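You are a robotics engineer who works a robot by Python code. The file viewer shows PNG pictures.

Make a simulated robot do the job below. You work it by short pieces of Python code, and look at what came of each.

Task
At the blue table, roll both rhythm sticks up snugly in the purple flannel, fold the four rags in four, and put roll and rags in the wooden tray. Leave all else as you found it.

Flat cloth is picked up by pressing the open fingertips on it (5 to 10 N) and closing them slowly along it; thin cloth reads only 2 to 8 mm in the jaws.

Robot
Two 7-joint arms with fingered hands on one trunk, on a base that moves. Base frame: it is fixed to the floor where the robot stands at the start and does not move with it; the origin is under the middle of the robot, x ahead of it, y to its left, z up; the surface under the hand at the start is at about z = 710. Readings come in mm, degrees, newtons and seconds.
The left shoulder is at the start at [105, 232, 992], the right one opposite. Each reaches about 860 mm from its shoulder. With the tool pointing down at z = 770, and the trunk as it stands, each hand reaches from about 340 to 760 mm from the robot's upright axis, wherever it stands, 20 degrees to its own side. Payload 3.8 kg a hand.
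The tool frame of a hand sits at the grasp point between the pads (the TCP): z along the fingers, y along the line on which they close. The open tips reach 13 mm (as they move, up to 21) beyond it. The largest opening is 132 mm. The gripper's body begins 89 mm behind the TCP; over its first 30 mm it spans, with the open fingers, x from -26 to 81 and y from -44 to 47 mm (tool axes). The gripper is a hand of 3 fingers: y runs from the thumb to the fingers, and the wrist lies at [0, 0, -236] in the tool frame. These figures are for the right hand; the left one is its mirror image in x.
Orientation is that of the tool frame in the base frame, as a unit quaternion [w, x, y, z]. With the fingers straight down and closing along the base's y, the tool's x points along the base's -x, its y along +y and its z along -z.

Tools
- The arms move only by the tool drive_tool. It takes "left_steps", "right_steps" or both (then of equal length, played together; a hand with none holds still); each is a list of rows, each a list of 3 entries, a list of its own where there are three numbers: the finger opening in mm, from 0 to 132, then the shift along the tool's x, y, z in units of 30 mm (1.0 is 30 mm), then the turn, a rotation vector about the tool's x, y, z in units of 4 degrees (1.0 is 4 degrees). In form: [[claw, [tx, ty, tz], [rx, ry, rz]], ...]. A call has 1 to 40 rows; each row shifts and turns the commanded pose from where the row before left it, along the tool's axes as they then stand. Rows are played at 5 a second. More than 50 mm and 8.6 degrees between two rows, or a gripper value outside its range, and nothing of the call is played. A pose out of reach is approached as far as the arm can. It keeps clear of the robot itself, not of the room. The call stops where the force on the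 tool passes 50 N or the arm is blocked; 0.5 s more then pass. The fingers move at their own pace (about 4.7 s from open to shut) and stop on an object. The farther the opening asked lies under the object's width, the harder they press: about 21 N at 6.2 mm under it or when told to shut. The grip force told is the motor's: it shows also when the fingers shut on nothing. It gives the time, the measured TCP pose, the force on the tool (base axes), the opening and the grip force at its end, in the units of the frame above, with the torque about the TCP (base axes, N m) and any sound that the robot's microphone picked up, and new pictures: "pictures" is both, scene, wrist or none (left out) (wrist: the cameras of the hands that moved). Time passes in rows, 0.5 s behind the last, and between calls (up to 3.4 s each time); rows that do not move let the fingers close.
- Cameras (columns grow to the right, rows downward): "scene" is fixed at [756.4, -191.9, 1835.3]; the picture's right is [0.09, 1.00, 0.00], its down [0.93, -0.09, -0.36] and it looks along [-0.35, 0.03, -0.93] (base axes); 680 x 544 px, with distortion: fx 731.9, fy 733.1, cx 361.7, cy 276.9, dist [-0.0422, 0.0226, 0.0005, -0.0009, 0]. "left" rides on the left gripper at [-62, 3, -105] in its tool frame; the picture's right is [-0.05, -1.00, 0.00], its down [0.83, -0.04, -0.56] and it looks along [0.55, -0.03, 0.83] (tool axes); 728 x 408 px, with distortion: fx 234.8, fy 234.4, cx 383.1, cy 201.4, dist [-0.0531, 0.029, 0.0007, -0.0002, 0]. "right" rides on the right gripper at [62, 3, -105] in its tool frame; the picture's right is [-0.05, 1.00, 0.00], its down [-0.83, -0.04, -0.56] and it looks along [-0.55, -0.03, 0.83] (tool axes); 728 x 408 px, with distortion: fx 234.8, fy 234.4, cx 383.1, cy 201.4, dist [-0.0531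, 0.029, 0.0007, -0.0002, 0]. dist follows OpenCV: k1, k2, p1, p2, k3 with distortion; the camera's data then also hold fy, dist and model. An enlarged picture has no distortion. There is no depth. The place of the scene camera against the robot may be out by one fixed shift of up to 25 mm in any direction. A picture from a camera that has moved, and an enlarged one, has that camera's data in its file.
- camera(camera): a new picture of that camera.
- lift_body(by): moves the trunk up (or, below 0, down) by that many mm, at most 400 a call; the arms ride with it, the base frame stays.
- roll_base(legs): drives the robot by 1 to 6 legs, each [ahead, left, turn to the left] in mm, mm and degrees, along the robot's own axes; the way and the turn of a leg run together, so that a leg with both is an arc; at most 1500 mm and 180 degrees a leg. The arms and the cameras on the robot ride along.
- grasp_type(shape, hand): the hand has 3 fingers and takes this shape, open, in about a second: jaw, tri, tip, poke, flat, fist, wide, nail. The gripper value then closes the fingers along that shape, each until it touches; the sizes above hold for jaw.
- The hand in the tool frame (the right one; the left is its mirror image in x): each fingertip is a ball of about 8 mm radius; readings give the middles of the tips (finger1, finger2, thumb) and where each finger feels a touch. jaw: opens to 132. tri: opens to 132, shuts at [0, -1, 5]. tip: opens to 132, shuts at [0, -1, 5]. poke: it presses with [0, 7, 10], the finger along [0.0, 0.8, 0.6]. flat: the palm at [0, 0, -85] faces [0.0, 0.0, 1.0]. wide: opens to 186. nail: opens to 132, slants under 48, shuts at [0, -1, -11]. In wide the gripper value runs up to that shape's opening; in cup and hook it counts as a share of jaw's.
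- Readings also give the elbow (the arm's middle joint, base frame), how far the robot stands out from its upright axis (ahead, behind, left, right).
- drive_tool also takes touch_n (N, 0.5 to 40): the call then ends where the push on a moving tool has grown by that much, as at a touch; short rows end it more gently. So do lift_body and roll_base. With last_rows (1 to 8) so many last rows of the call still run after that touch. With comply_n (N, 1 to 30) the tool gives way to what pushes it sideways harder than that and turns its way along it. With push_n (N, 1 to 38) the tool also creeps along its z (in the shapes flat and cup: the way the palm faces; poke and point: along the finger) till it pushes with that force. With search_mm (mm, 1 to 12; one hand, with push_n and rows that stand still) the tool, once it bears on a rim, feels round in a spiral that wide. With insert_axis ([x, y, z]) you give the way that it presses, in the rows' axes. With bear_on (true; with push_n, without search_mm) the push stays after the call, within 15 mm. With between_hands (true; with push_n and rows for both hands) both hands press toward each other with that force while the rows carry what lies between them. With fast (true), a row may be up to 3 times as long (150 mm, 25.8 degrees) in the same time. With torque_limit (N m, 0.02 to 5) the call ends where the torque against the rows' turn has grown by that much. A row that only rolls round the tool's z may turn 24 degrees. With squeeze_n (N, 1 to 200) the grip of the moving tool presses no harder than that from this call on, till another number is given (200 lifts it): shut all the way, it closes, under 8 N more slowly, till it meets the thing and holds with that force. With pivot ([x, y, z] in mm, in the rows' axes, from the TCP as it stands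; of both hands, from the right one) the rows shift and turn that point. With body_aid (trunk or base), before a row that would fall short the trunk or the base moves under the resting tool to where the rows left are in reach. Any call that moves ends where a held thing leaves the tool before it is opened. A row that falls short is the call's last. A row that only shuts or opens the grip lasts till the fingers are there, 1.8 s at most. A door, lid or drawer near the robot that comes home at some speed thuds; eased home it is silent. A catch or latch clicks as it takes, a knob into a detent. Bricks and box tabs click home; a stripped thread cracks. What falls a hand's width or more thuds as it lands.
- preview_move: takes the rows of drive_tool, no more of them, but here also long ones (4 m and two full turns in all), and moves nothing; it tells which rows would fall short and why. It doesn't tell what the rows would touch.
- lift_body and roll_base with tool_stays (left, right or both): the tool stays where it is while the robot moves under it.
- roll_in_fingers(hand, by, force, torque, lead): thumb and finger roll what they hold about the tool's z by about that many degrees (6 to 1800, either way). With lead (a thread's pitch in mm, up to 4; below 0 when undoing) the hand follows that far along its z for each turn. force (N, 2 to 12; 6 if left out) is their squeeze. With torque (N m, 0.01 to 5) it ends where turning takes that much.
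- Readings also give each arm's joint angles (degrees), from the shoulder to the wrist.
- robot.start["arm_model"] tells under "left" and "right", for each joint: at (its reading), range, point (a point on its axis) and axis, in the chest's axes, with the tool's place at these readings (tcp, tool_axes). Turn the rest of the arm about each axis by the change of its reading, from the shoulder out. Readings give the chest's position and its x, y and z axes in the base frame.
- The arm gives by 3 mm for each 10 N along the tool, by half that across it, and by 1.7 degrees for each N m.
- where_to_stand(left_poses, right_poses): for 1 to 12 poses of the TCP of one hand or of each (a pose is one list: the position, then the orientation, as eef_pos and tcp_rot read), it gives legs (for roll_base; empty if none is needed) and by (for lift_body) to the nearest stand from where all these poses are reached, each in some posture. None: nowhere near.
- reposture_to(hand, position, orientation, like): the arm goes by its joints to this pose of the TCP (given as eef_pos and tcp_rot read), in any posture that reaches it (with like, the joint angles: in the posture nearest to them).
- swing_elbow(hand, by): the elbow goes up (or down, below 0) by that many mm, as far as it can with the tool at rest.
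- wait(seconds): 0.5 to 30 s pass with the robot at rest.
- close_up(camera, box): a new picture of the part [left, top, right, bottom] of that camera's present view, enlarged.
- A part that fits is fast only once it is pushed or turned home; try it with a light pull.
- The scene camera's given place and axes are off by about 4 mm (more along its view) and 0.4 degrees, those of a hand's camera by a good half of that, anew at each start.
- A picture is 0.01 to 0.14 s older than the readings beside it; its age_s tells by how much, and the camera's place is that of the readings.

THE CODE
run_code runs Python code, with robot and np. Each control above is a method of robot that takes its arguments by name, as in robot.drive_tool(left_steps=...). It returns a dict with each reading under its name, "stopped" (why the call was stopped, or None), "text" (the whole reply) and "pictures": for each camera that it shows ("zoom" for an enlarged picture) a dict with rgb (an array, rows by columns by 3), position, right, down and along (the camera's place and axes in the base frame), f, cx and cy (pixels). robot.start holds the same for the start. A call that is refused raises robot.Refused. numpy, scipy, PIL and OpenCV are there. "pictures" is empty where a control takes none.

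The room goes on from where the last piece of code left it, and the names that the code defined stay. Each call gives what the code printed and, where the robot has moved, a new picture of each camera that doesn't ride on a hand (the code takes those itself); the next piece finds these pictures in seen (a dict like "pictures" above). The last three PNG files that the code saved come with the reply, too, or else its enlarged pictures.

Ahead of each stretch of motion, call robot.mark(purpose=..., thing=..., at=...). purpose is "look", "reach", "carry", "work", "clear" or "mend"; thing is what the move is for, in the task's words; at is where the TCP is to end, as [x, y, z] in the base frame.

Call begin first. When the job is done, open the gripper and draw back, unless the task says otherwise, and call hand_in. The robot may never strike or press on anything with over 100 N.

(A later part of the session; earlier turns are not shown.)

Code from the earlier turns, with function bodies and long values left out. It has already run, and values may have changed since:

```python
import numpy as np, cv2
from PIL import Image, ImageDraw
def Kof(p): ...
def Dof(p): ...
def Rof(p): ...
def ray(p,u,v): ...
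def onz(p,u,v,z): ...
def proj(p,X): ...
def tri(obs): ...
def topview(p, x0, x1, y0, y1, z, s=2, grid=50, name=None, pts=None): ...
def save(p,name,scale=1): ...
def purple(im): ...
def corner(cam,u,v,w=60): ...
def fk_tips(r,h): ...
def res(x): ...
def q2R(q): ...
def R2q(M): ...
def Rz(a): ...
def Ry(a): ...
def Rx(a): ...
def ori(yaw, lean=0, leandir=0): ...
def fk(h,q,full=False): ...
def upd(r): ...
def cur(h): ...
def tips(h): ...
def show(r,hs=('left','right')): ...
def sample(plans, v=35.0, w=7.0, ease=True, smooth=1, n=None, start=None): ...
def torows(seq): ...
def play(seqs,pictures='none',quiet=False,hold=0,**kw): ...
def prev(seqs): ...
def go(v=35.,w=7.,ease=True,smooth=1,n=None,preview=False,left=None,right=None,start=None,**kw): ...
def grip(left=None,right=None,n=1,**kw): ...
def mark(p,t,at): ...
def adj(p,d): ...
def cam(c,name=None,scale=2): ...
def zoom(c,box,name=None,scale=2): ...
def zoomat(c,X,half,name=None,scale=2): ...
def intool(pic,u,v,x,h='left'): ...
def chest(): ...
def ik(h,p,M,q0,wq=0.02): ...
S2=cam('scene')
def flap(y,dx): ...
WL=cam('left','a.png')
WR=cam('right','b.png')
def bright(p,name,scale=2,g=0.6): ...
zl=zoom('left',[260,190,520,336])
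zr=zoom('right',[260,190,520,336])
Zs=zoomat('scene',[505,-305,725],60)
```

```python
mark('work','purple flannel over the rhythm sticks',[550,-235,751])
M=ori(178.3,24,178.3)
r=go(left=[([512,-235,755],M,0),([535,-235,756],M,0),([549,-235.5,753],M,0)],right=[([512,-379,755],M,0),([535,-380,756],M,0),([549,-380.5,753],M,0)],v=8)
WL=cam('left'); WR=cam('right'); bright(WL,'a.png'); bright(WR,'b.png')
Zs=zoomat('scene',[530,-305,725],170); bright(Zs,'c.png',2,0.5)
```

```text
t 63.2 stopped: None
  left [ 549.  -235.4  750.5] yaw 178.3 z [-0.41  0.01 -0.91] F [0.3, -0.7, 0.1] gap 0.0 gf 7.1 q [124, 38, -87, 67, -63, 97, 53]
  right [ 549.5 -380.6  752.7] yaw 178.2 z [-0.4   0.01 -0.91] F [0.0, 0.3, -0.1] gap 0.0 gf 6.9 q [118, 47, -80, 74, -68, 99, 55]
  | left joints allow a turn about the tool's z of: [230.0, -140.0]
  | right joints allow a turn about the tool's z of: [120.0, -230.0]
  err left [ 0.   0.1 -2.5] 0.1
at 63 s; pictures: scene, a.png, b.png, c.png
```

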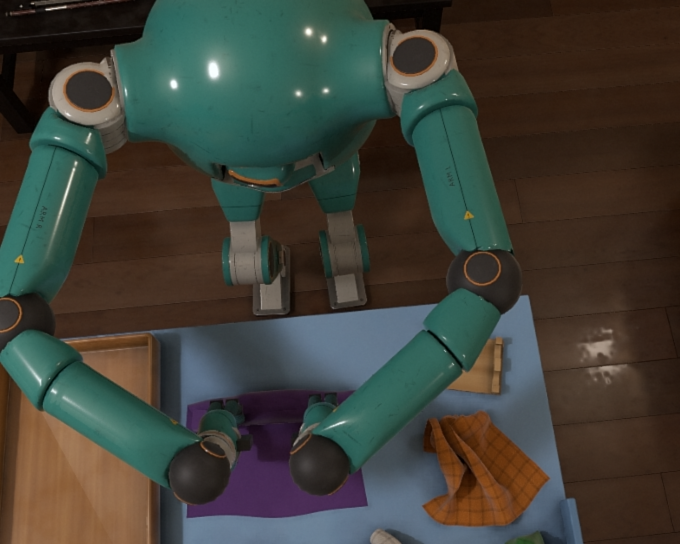

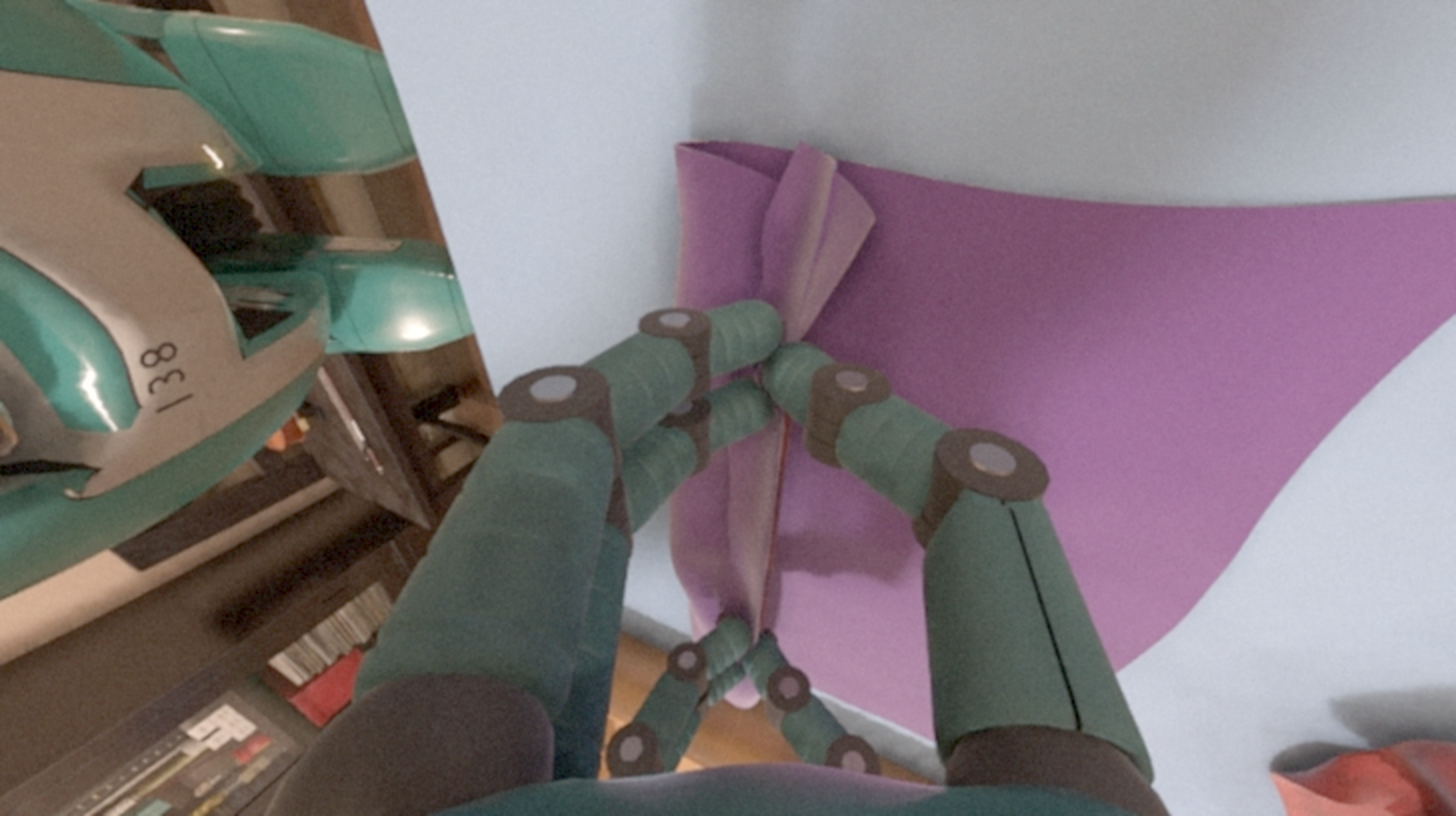

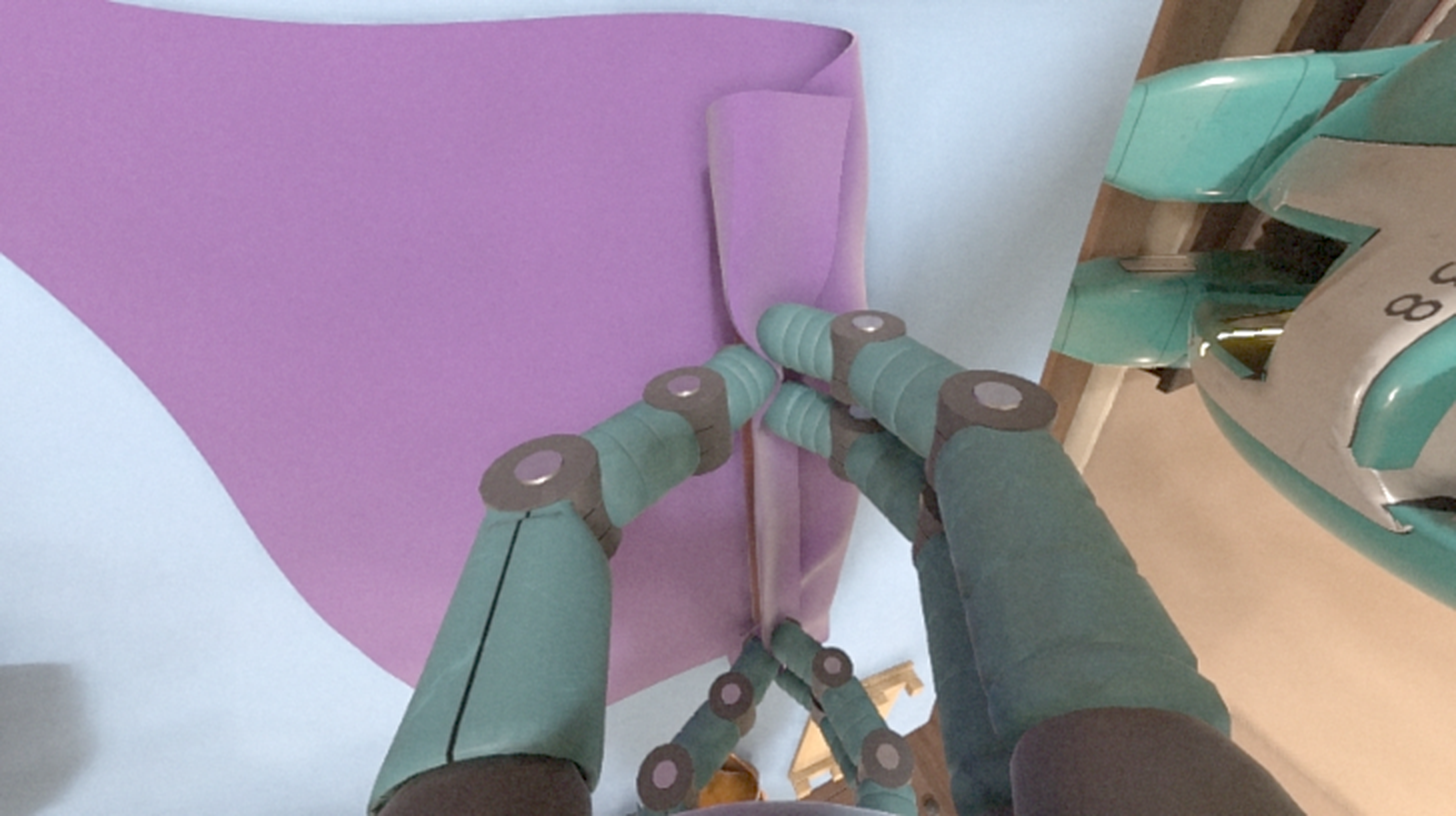

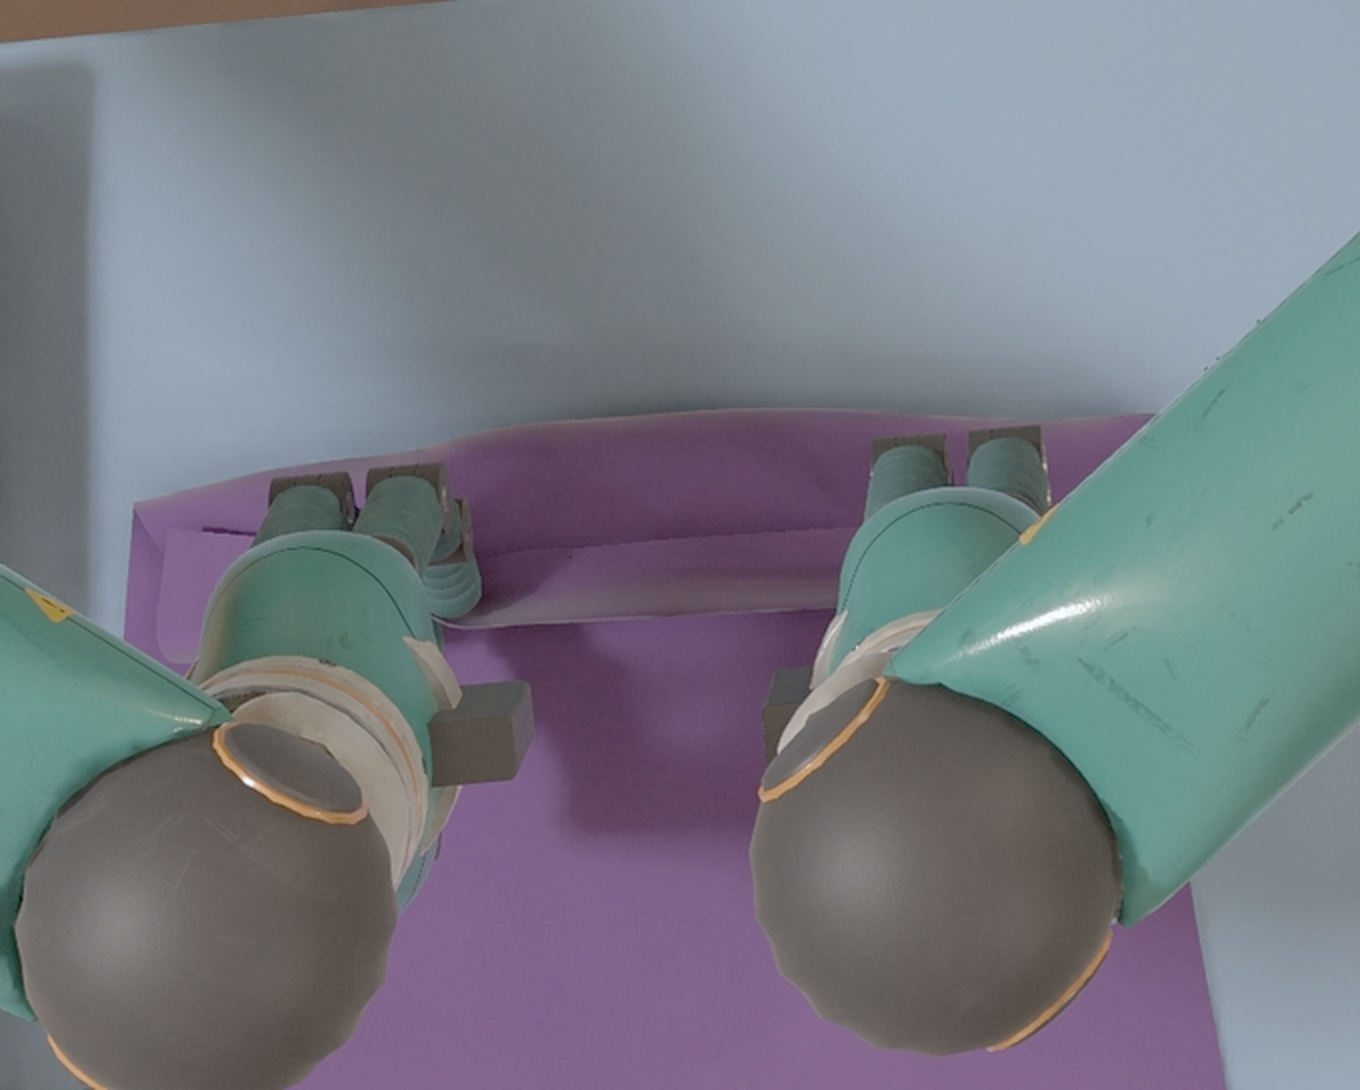

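```python
print('front edge by R',onz(WR,741/2,450/2,716).round(1),onz(WR,752/2,600/2,716).round(1),' by L',onz(WL,788/2,450/2,716).round(1),onz(WL,768/2,600/2,716).round(1))
topview(Zs,440,700,-480,-140,722,4,grid=20,name='a.png')
zl=zoom('left',[300,60,520,184]); zr=zoom('right',[260,190,520,336]); bright(zl,'b.png'); bright(zr,'c.png')
```

```text
front edge by R [ 548.4 -329.5  716. ] [ 553.9 -234.3  716. ]  by L [ 544.9 -285.8  716. ] [ 539.5 -383.   716. ]
at 63 s; pictures: a.png, b.png, c.png
```

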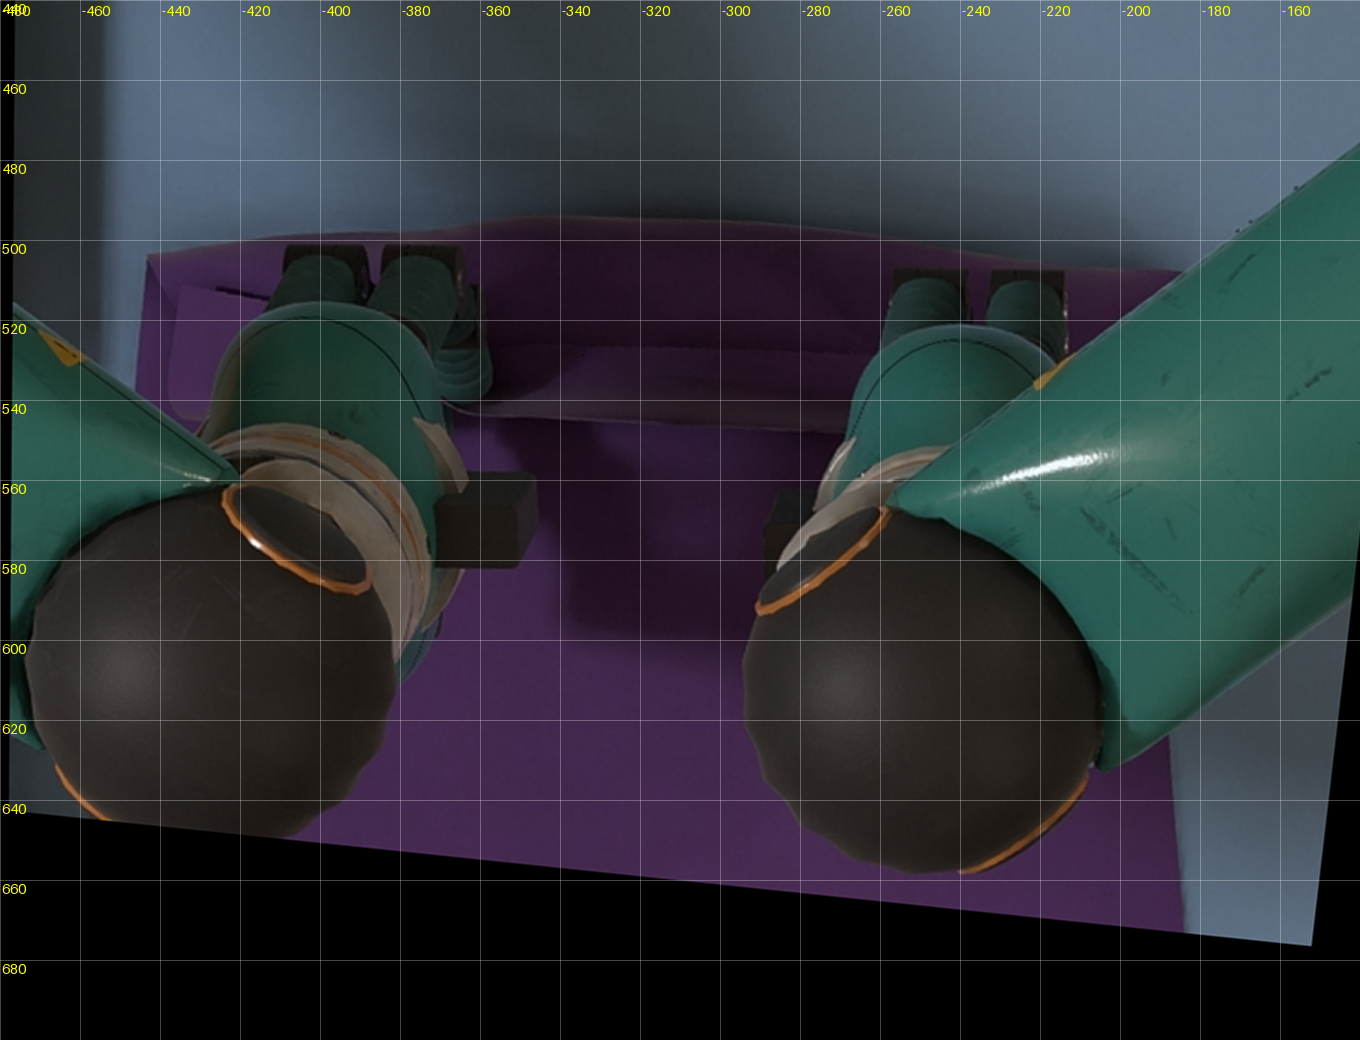

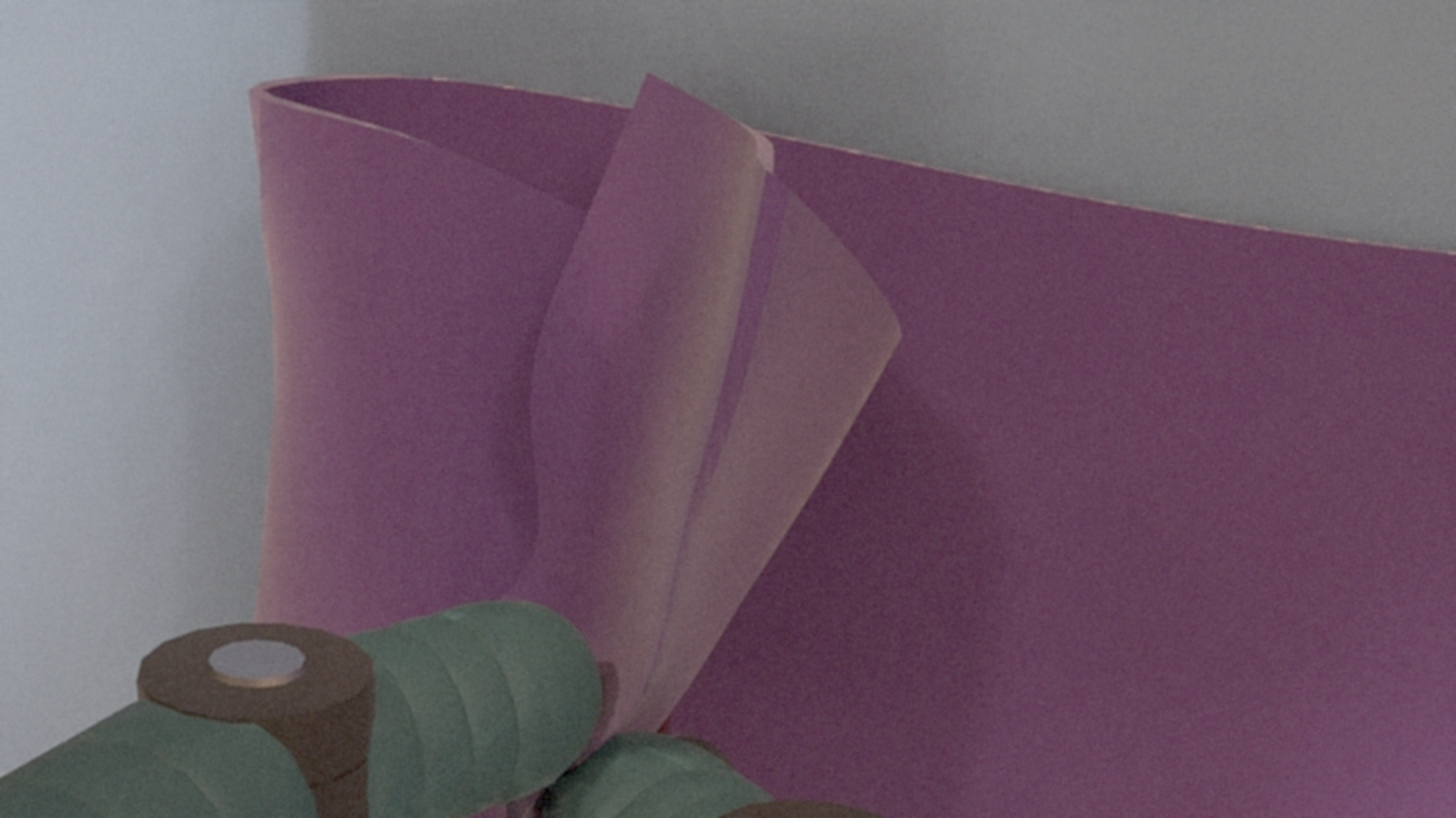

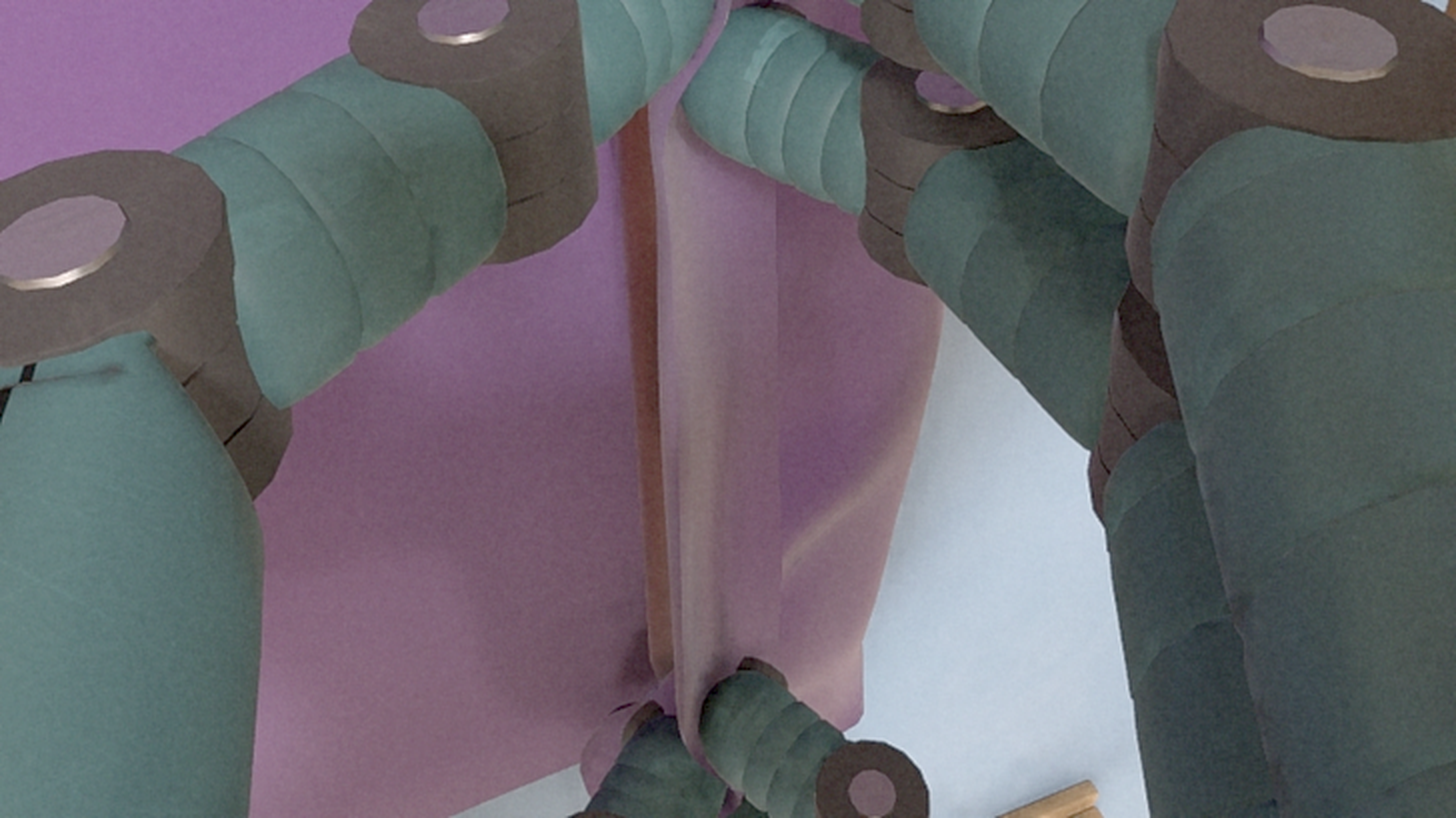

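```python
mark('work','purple flannel over the rhythm sticks',[562,-236,739])
M=ori(178,34,178)
r=go(left=[([559,-236,746],ori(178,29,178),0),([563,-236,739],M,0)],right=[([559,-381.5,747],ori(178,29,178),0),([563,-382,740],M,0)],v=6,w=4)
mark('clear','purple flannel',[563,-236,760])
r=grip(left=24,right=24)
WL=cam('left'); WR=cam('right'); bright(WL,'a.png'); bright(WR,'b.png')
Zs=zoomat('scene',[560,-305,725],170); bright(Zs,'c.png',2,0.5)
```

```text
t 64.7 stopped: None
  left [ 562.6 -236.1  739. ] yaw 178.3 z [-0.56  0.02 -0.83] F [0.8, -0.3, 0.6] gap 0.0 gf 6.9 q [121, 28, -87, 43, -60, 108, 41]
  right [ 562.5 -381.7  739.6] yaw 177.8 z [-0.56  0.02 -0.83] F [0.2, 0.2, 0.3] gap 0.0 gf 7.4 q [117, 38, -81, 53, -64, 108, 45]
  | left joints allow a turn about the tool's z of: [210.0, -140.0]
  | right joints allow a turn about the tool's z of: [130.0, -220.0]
t 65.8 stopped: None
  left [ 562.7 -235.8  739. ] yaw 178.3 z [-0.56  0.02 -0.83] F [0.5, 0.0, 0.0] gap 23.8 gf 0.0 q [121, 28, -87, 43, -60, 108, 41]
  right [ 562.3 -381.8  739.6] yaw 177.8 z [-0.56  0.02 -0.83] F [-0.2, -0.3, 0.2] gap 23.2 gf 0.1 q [117, 38, -81, 53, -64, 108, 45]
  | left_mean force: [0.66, -0.27, 0.19]
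  | right_mean force: [0.06, -0.02, 0.21]
  | left joints allow a turn about the tool's z of: [210.0, -140.0]
  | right joints allow a turn about the tool's z of: [130.0, -220.0]
at 66 s; pictures: scene, a.png, b.png, c.png
```

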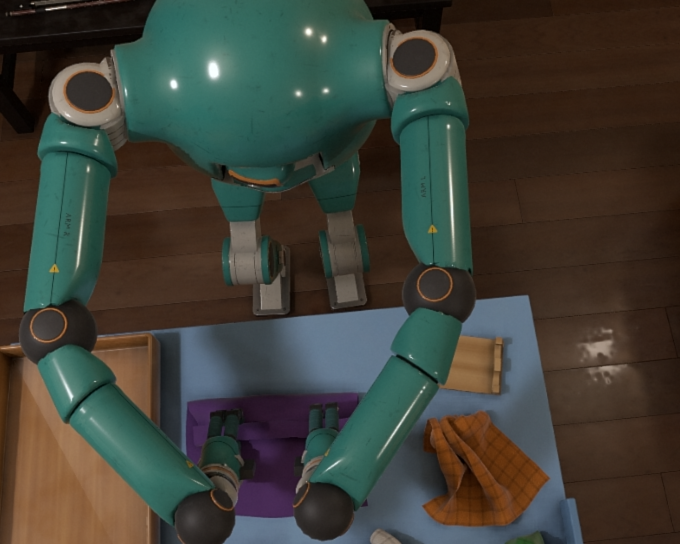

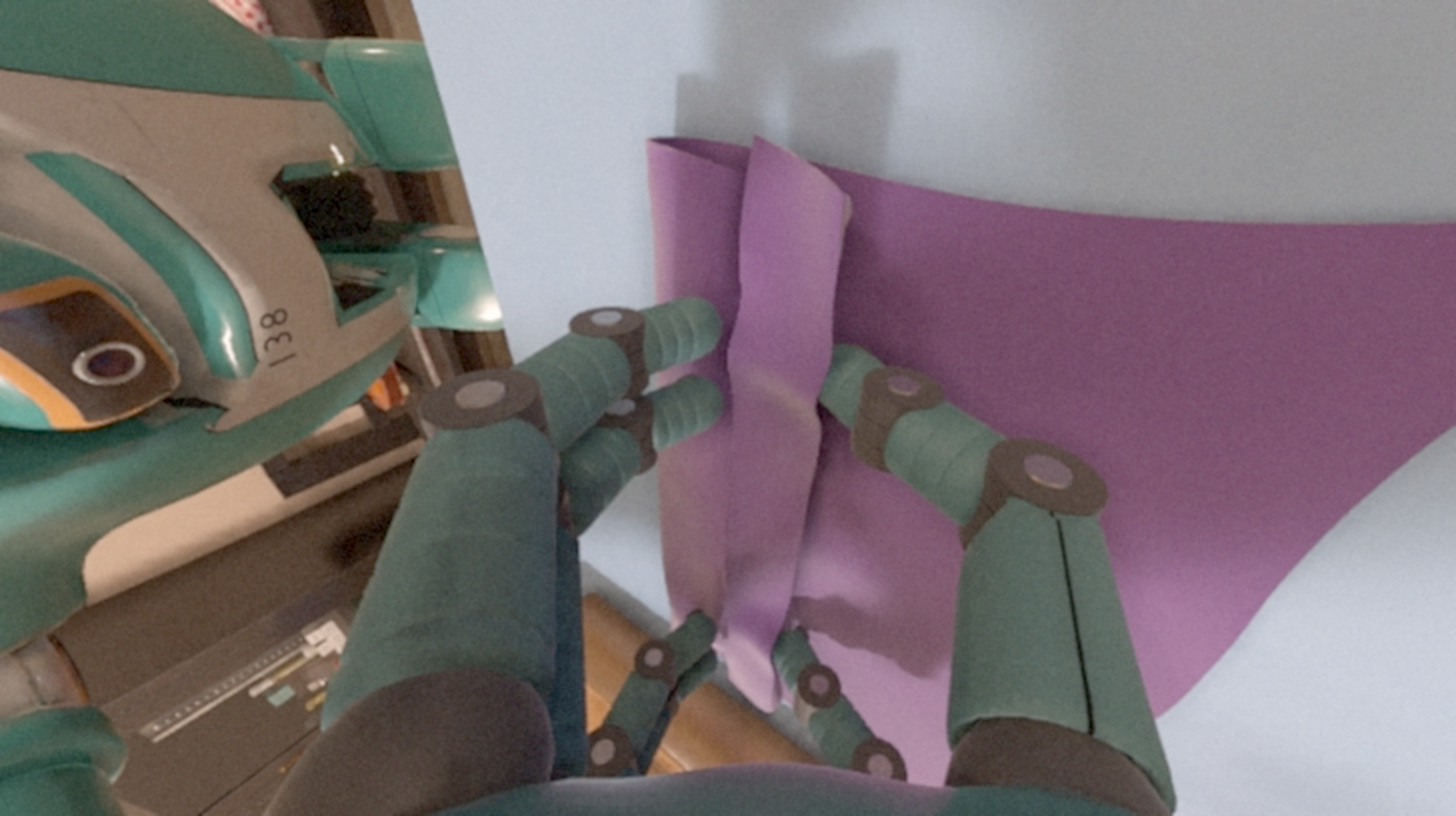

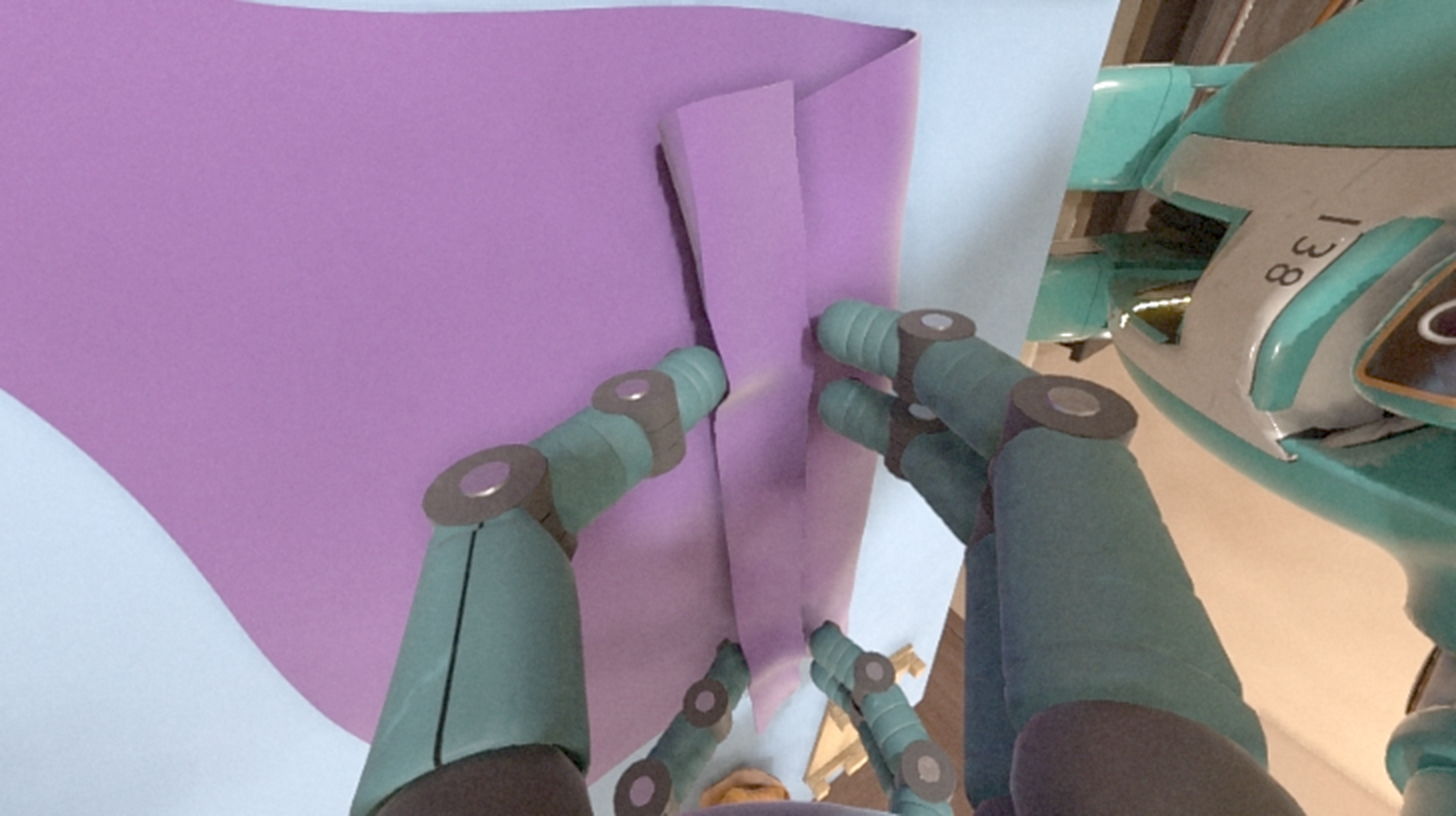

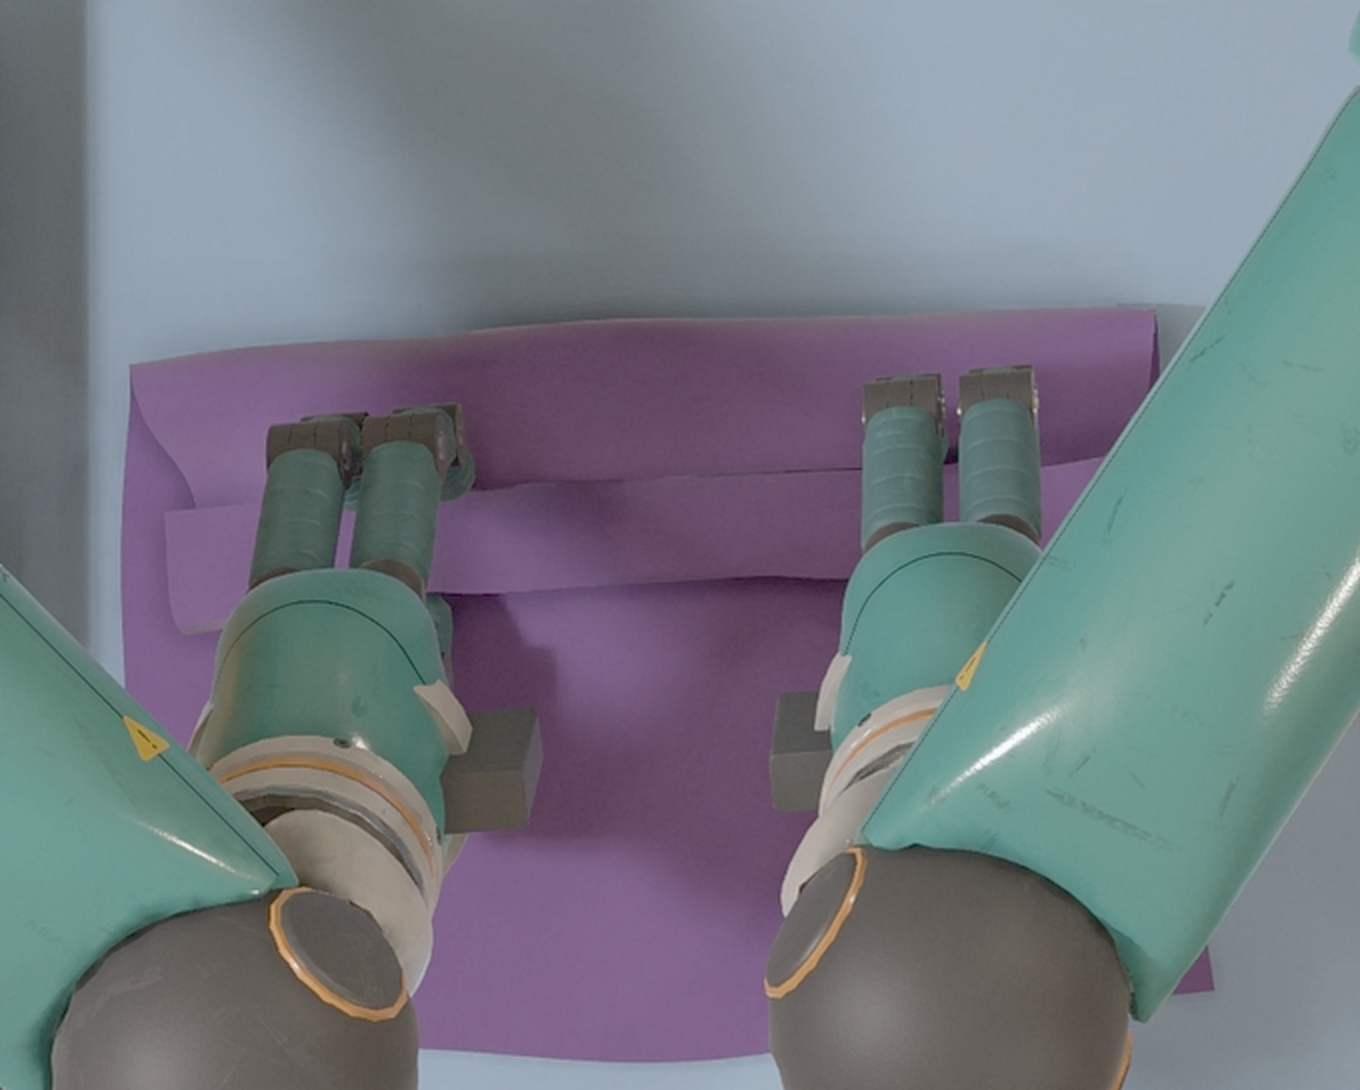

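```python
MV=ori(178,1,178)
yl,yr=-244,-372
L_=[([573,-236,750],ori(178,32,178),24,8),([560,-238,768],ori(178,22,178),24),([520,yl,764],ori(178,4,178),4),([511,yl,754],MV,4,8)]
R_=[([573,-382,750],ori(178,32,178),24,8),([560,-380,768],ori(178,22,178),24),([518,yr,764],ori(178,4,178),4),([509,yr,754],MV,4,8)]
pr=go(left=L_,right=R_,v=16,preview=True)
if 'every row' in pr['text']:
    mark('reach','roll of flannel and sticks',[511,yl,746])
    r=go(left=L_,right=R_,v=16)
    WL=cam('left'); WR=cam('right'); bright(WL,'a.png'); bright(WR,'b.png')
    Zs=zoomat('scene',[560,-305,725],190); topview(Zs,440,700,-480,-140,722,4,grid=20,name='c.png')
```

```text
preview: every row is in reach
left fingertips at the last pose, as now bent (base frame): [[492.0, -231.0, 749.0], [491.0, -255.0, 749.0], [532.0, -245.0, 749.0]]
right fingertips at the last pose, as now bent (base frame): [[489.0, -384.0, 749.0], [489.0, -360.0, 748.0], [530.0, -373.0, 750.0]]
t 68.0 stopped: None
  left [ 510.7 -243.5  753.9] yaw 177.7 z [-0.02  0.01 -1.  ] F [0.1, 0.0, 0.0] gap 3.1 gf 0.0 q [130, 50, -91, 103, -79, 78, 78]
  right [ 509.3 -371.9  754.1] yaw 178.2 z [-0.02  0.   -1.  ] F [0.0, -0.2, 0.1] gap 4.0 gf 0.1 q [122, 58, -82, 109, -84, 83, 79]
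  | left joints allow a turn about the tool's z of: [250.0, -120.0]
  | right joints allow a turn about the tool's z of: [90.0, -250.0]
at 68 s; pictures: scene, a.png, b.png, c.png
```

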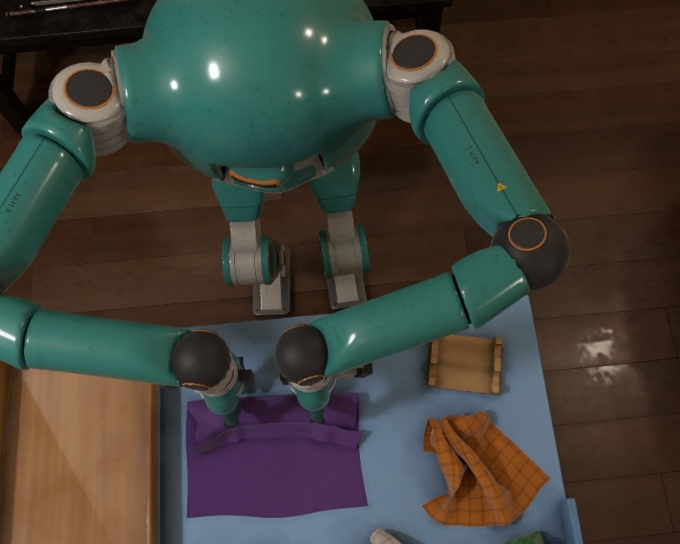

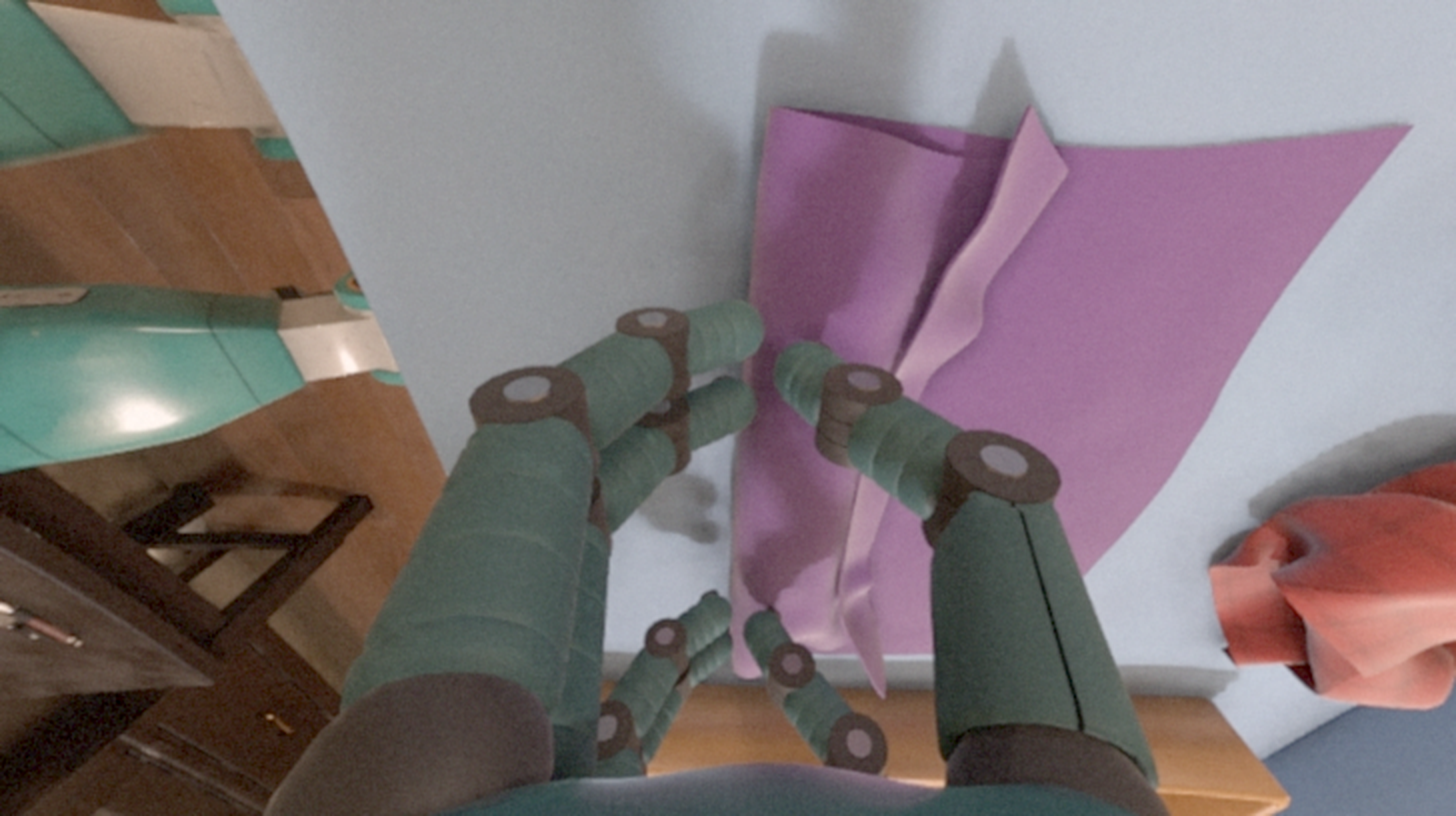

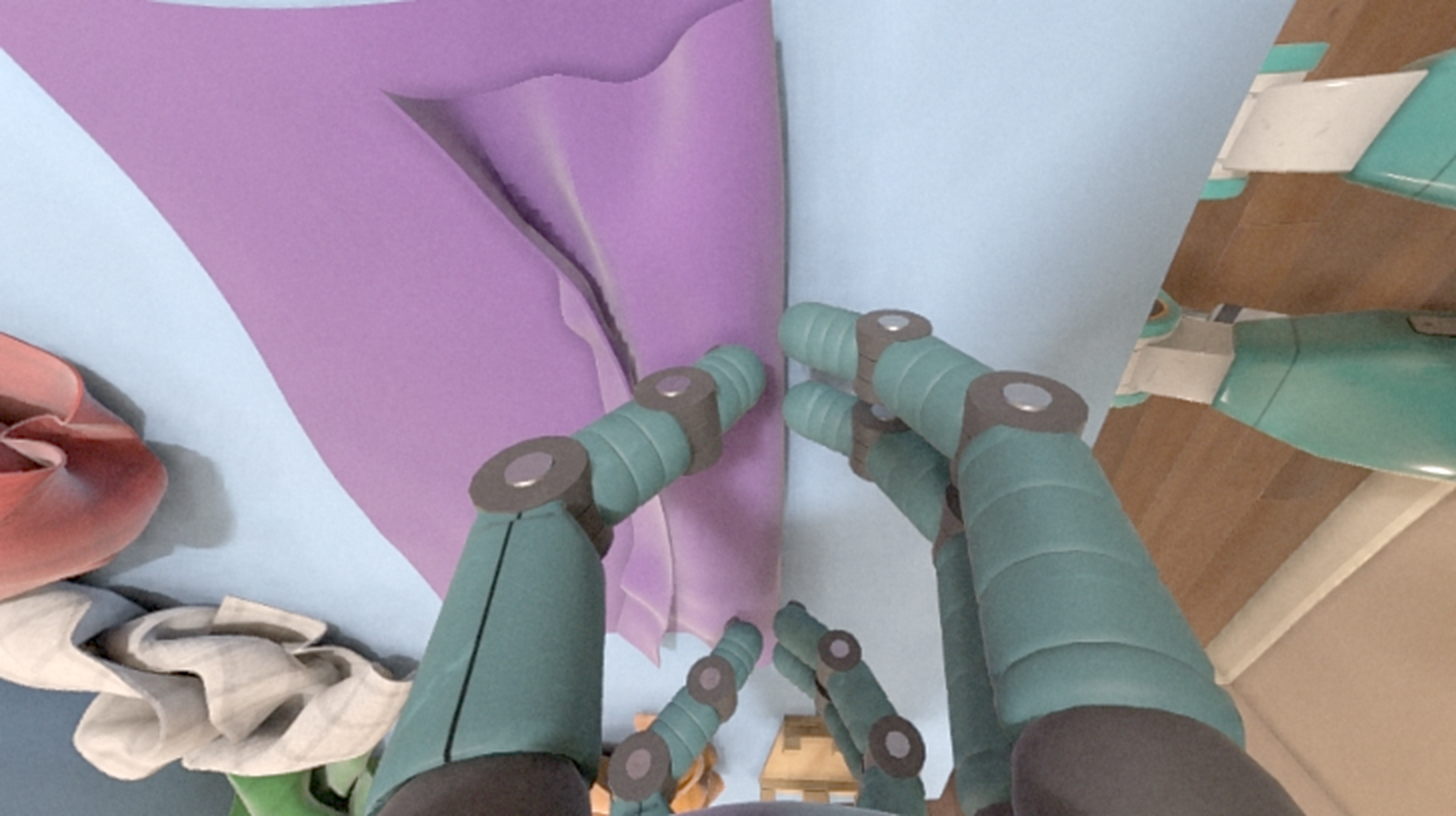

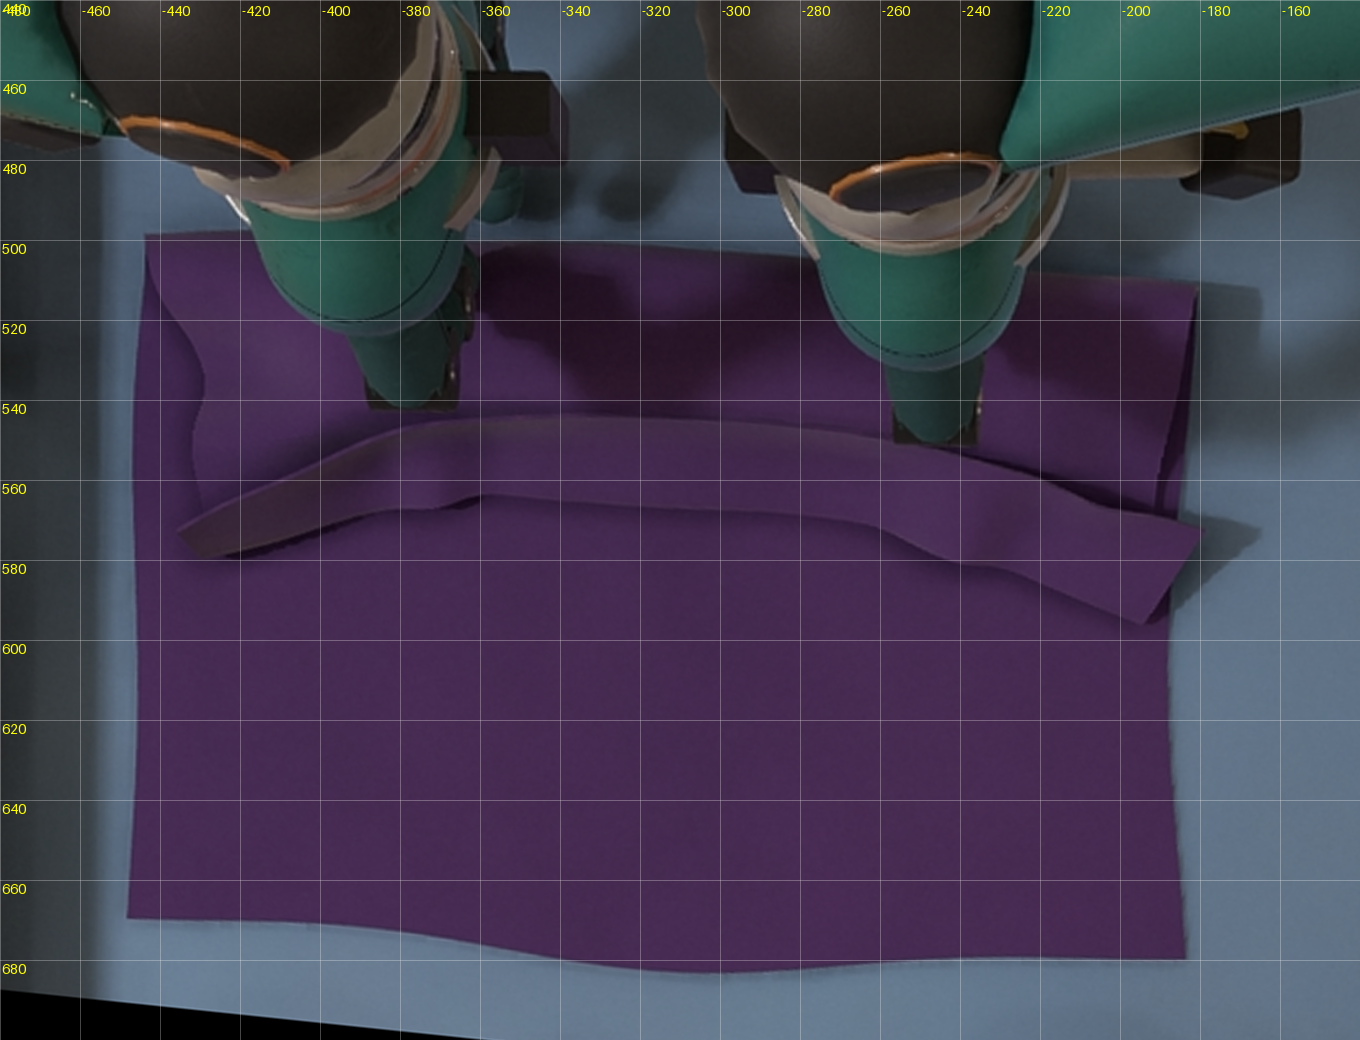

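```python
mark('work','roll of flannel and sticks',[555,yl,746])
r=go(left=[([510,yl,748],MV,4)],right=[([509,yr,748],MV,4)],v=6,quiet=True)
def stroke(d,step=5,push=4,pre=3,c=4,dl=1.0,dr=1.0):
    n=int(round(d/step)); a={}
    for h,k in (('left',dl),('right',dr)):
        M=cur(h)[1]; v=M.T@np.array([np.cos(np.radians(-2.3)),np.sin(np.radians(-2.3)),0])*d*k/n/30
        a[h+'_steps']=[[c,[0,0,0],[0,0,0]]]*pre+[[c,v.tolist(),[0,0,0]]]*n
    r=upd(robot.drive_tool(**a,push_n=push)); show(r); return r
r=stroke(45)
WL=cam('left'); WR=cam('right'); bright(WL,'a.png'); bright(WR,'b.png')
Zs=zoomat('scene',[580,-305,725],190); topview(Zs,460,720,-480,-140,722,4,grid=20,name='c.png')
```

```text
t 71.7 stopped: None
  left [ 554.2 -246.2  739.3] yaw 177.7 z [-0.02  0.   -1.  ] F [-1.3, 0.3, 3.7] gap 4.4 gf 0.0 q [128, 46, -91, 92, -80, 78, 70]
  right [ 552.6 -374.   741.4] yaw 177.8 z [-0.02  0.   -1.  ] F [-1.4, -0.4, 4.0] gap 4.8 gf 0.0 q [120, 55, -82, 98, -85, 83, 72]
  | left joints allow a turn about the tool's z of: [240.0, -100.0]
  | right joints allow a turn about the tool's z of: [100.0, -240.0]
at 72 s; pictures: scene, a.png, b.png, c.png
```

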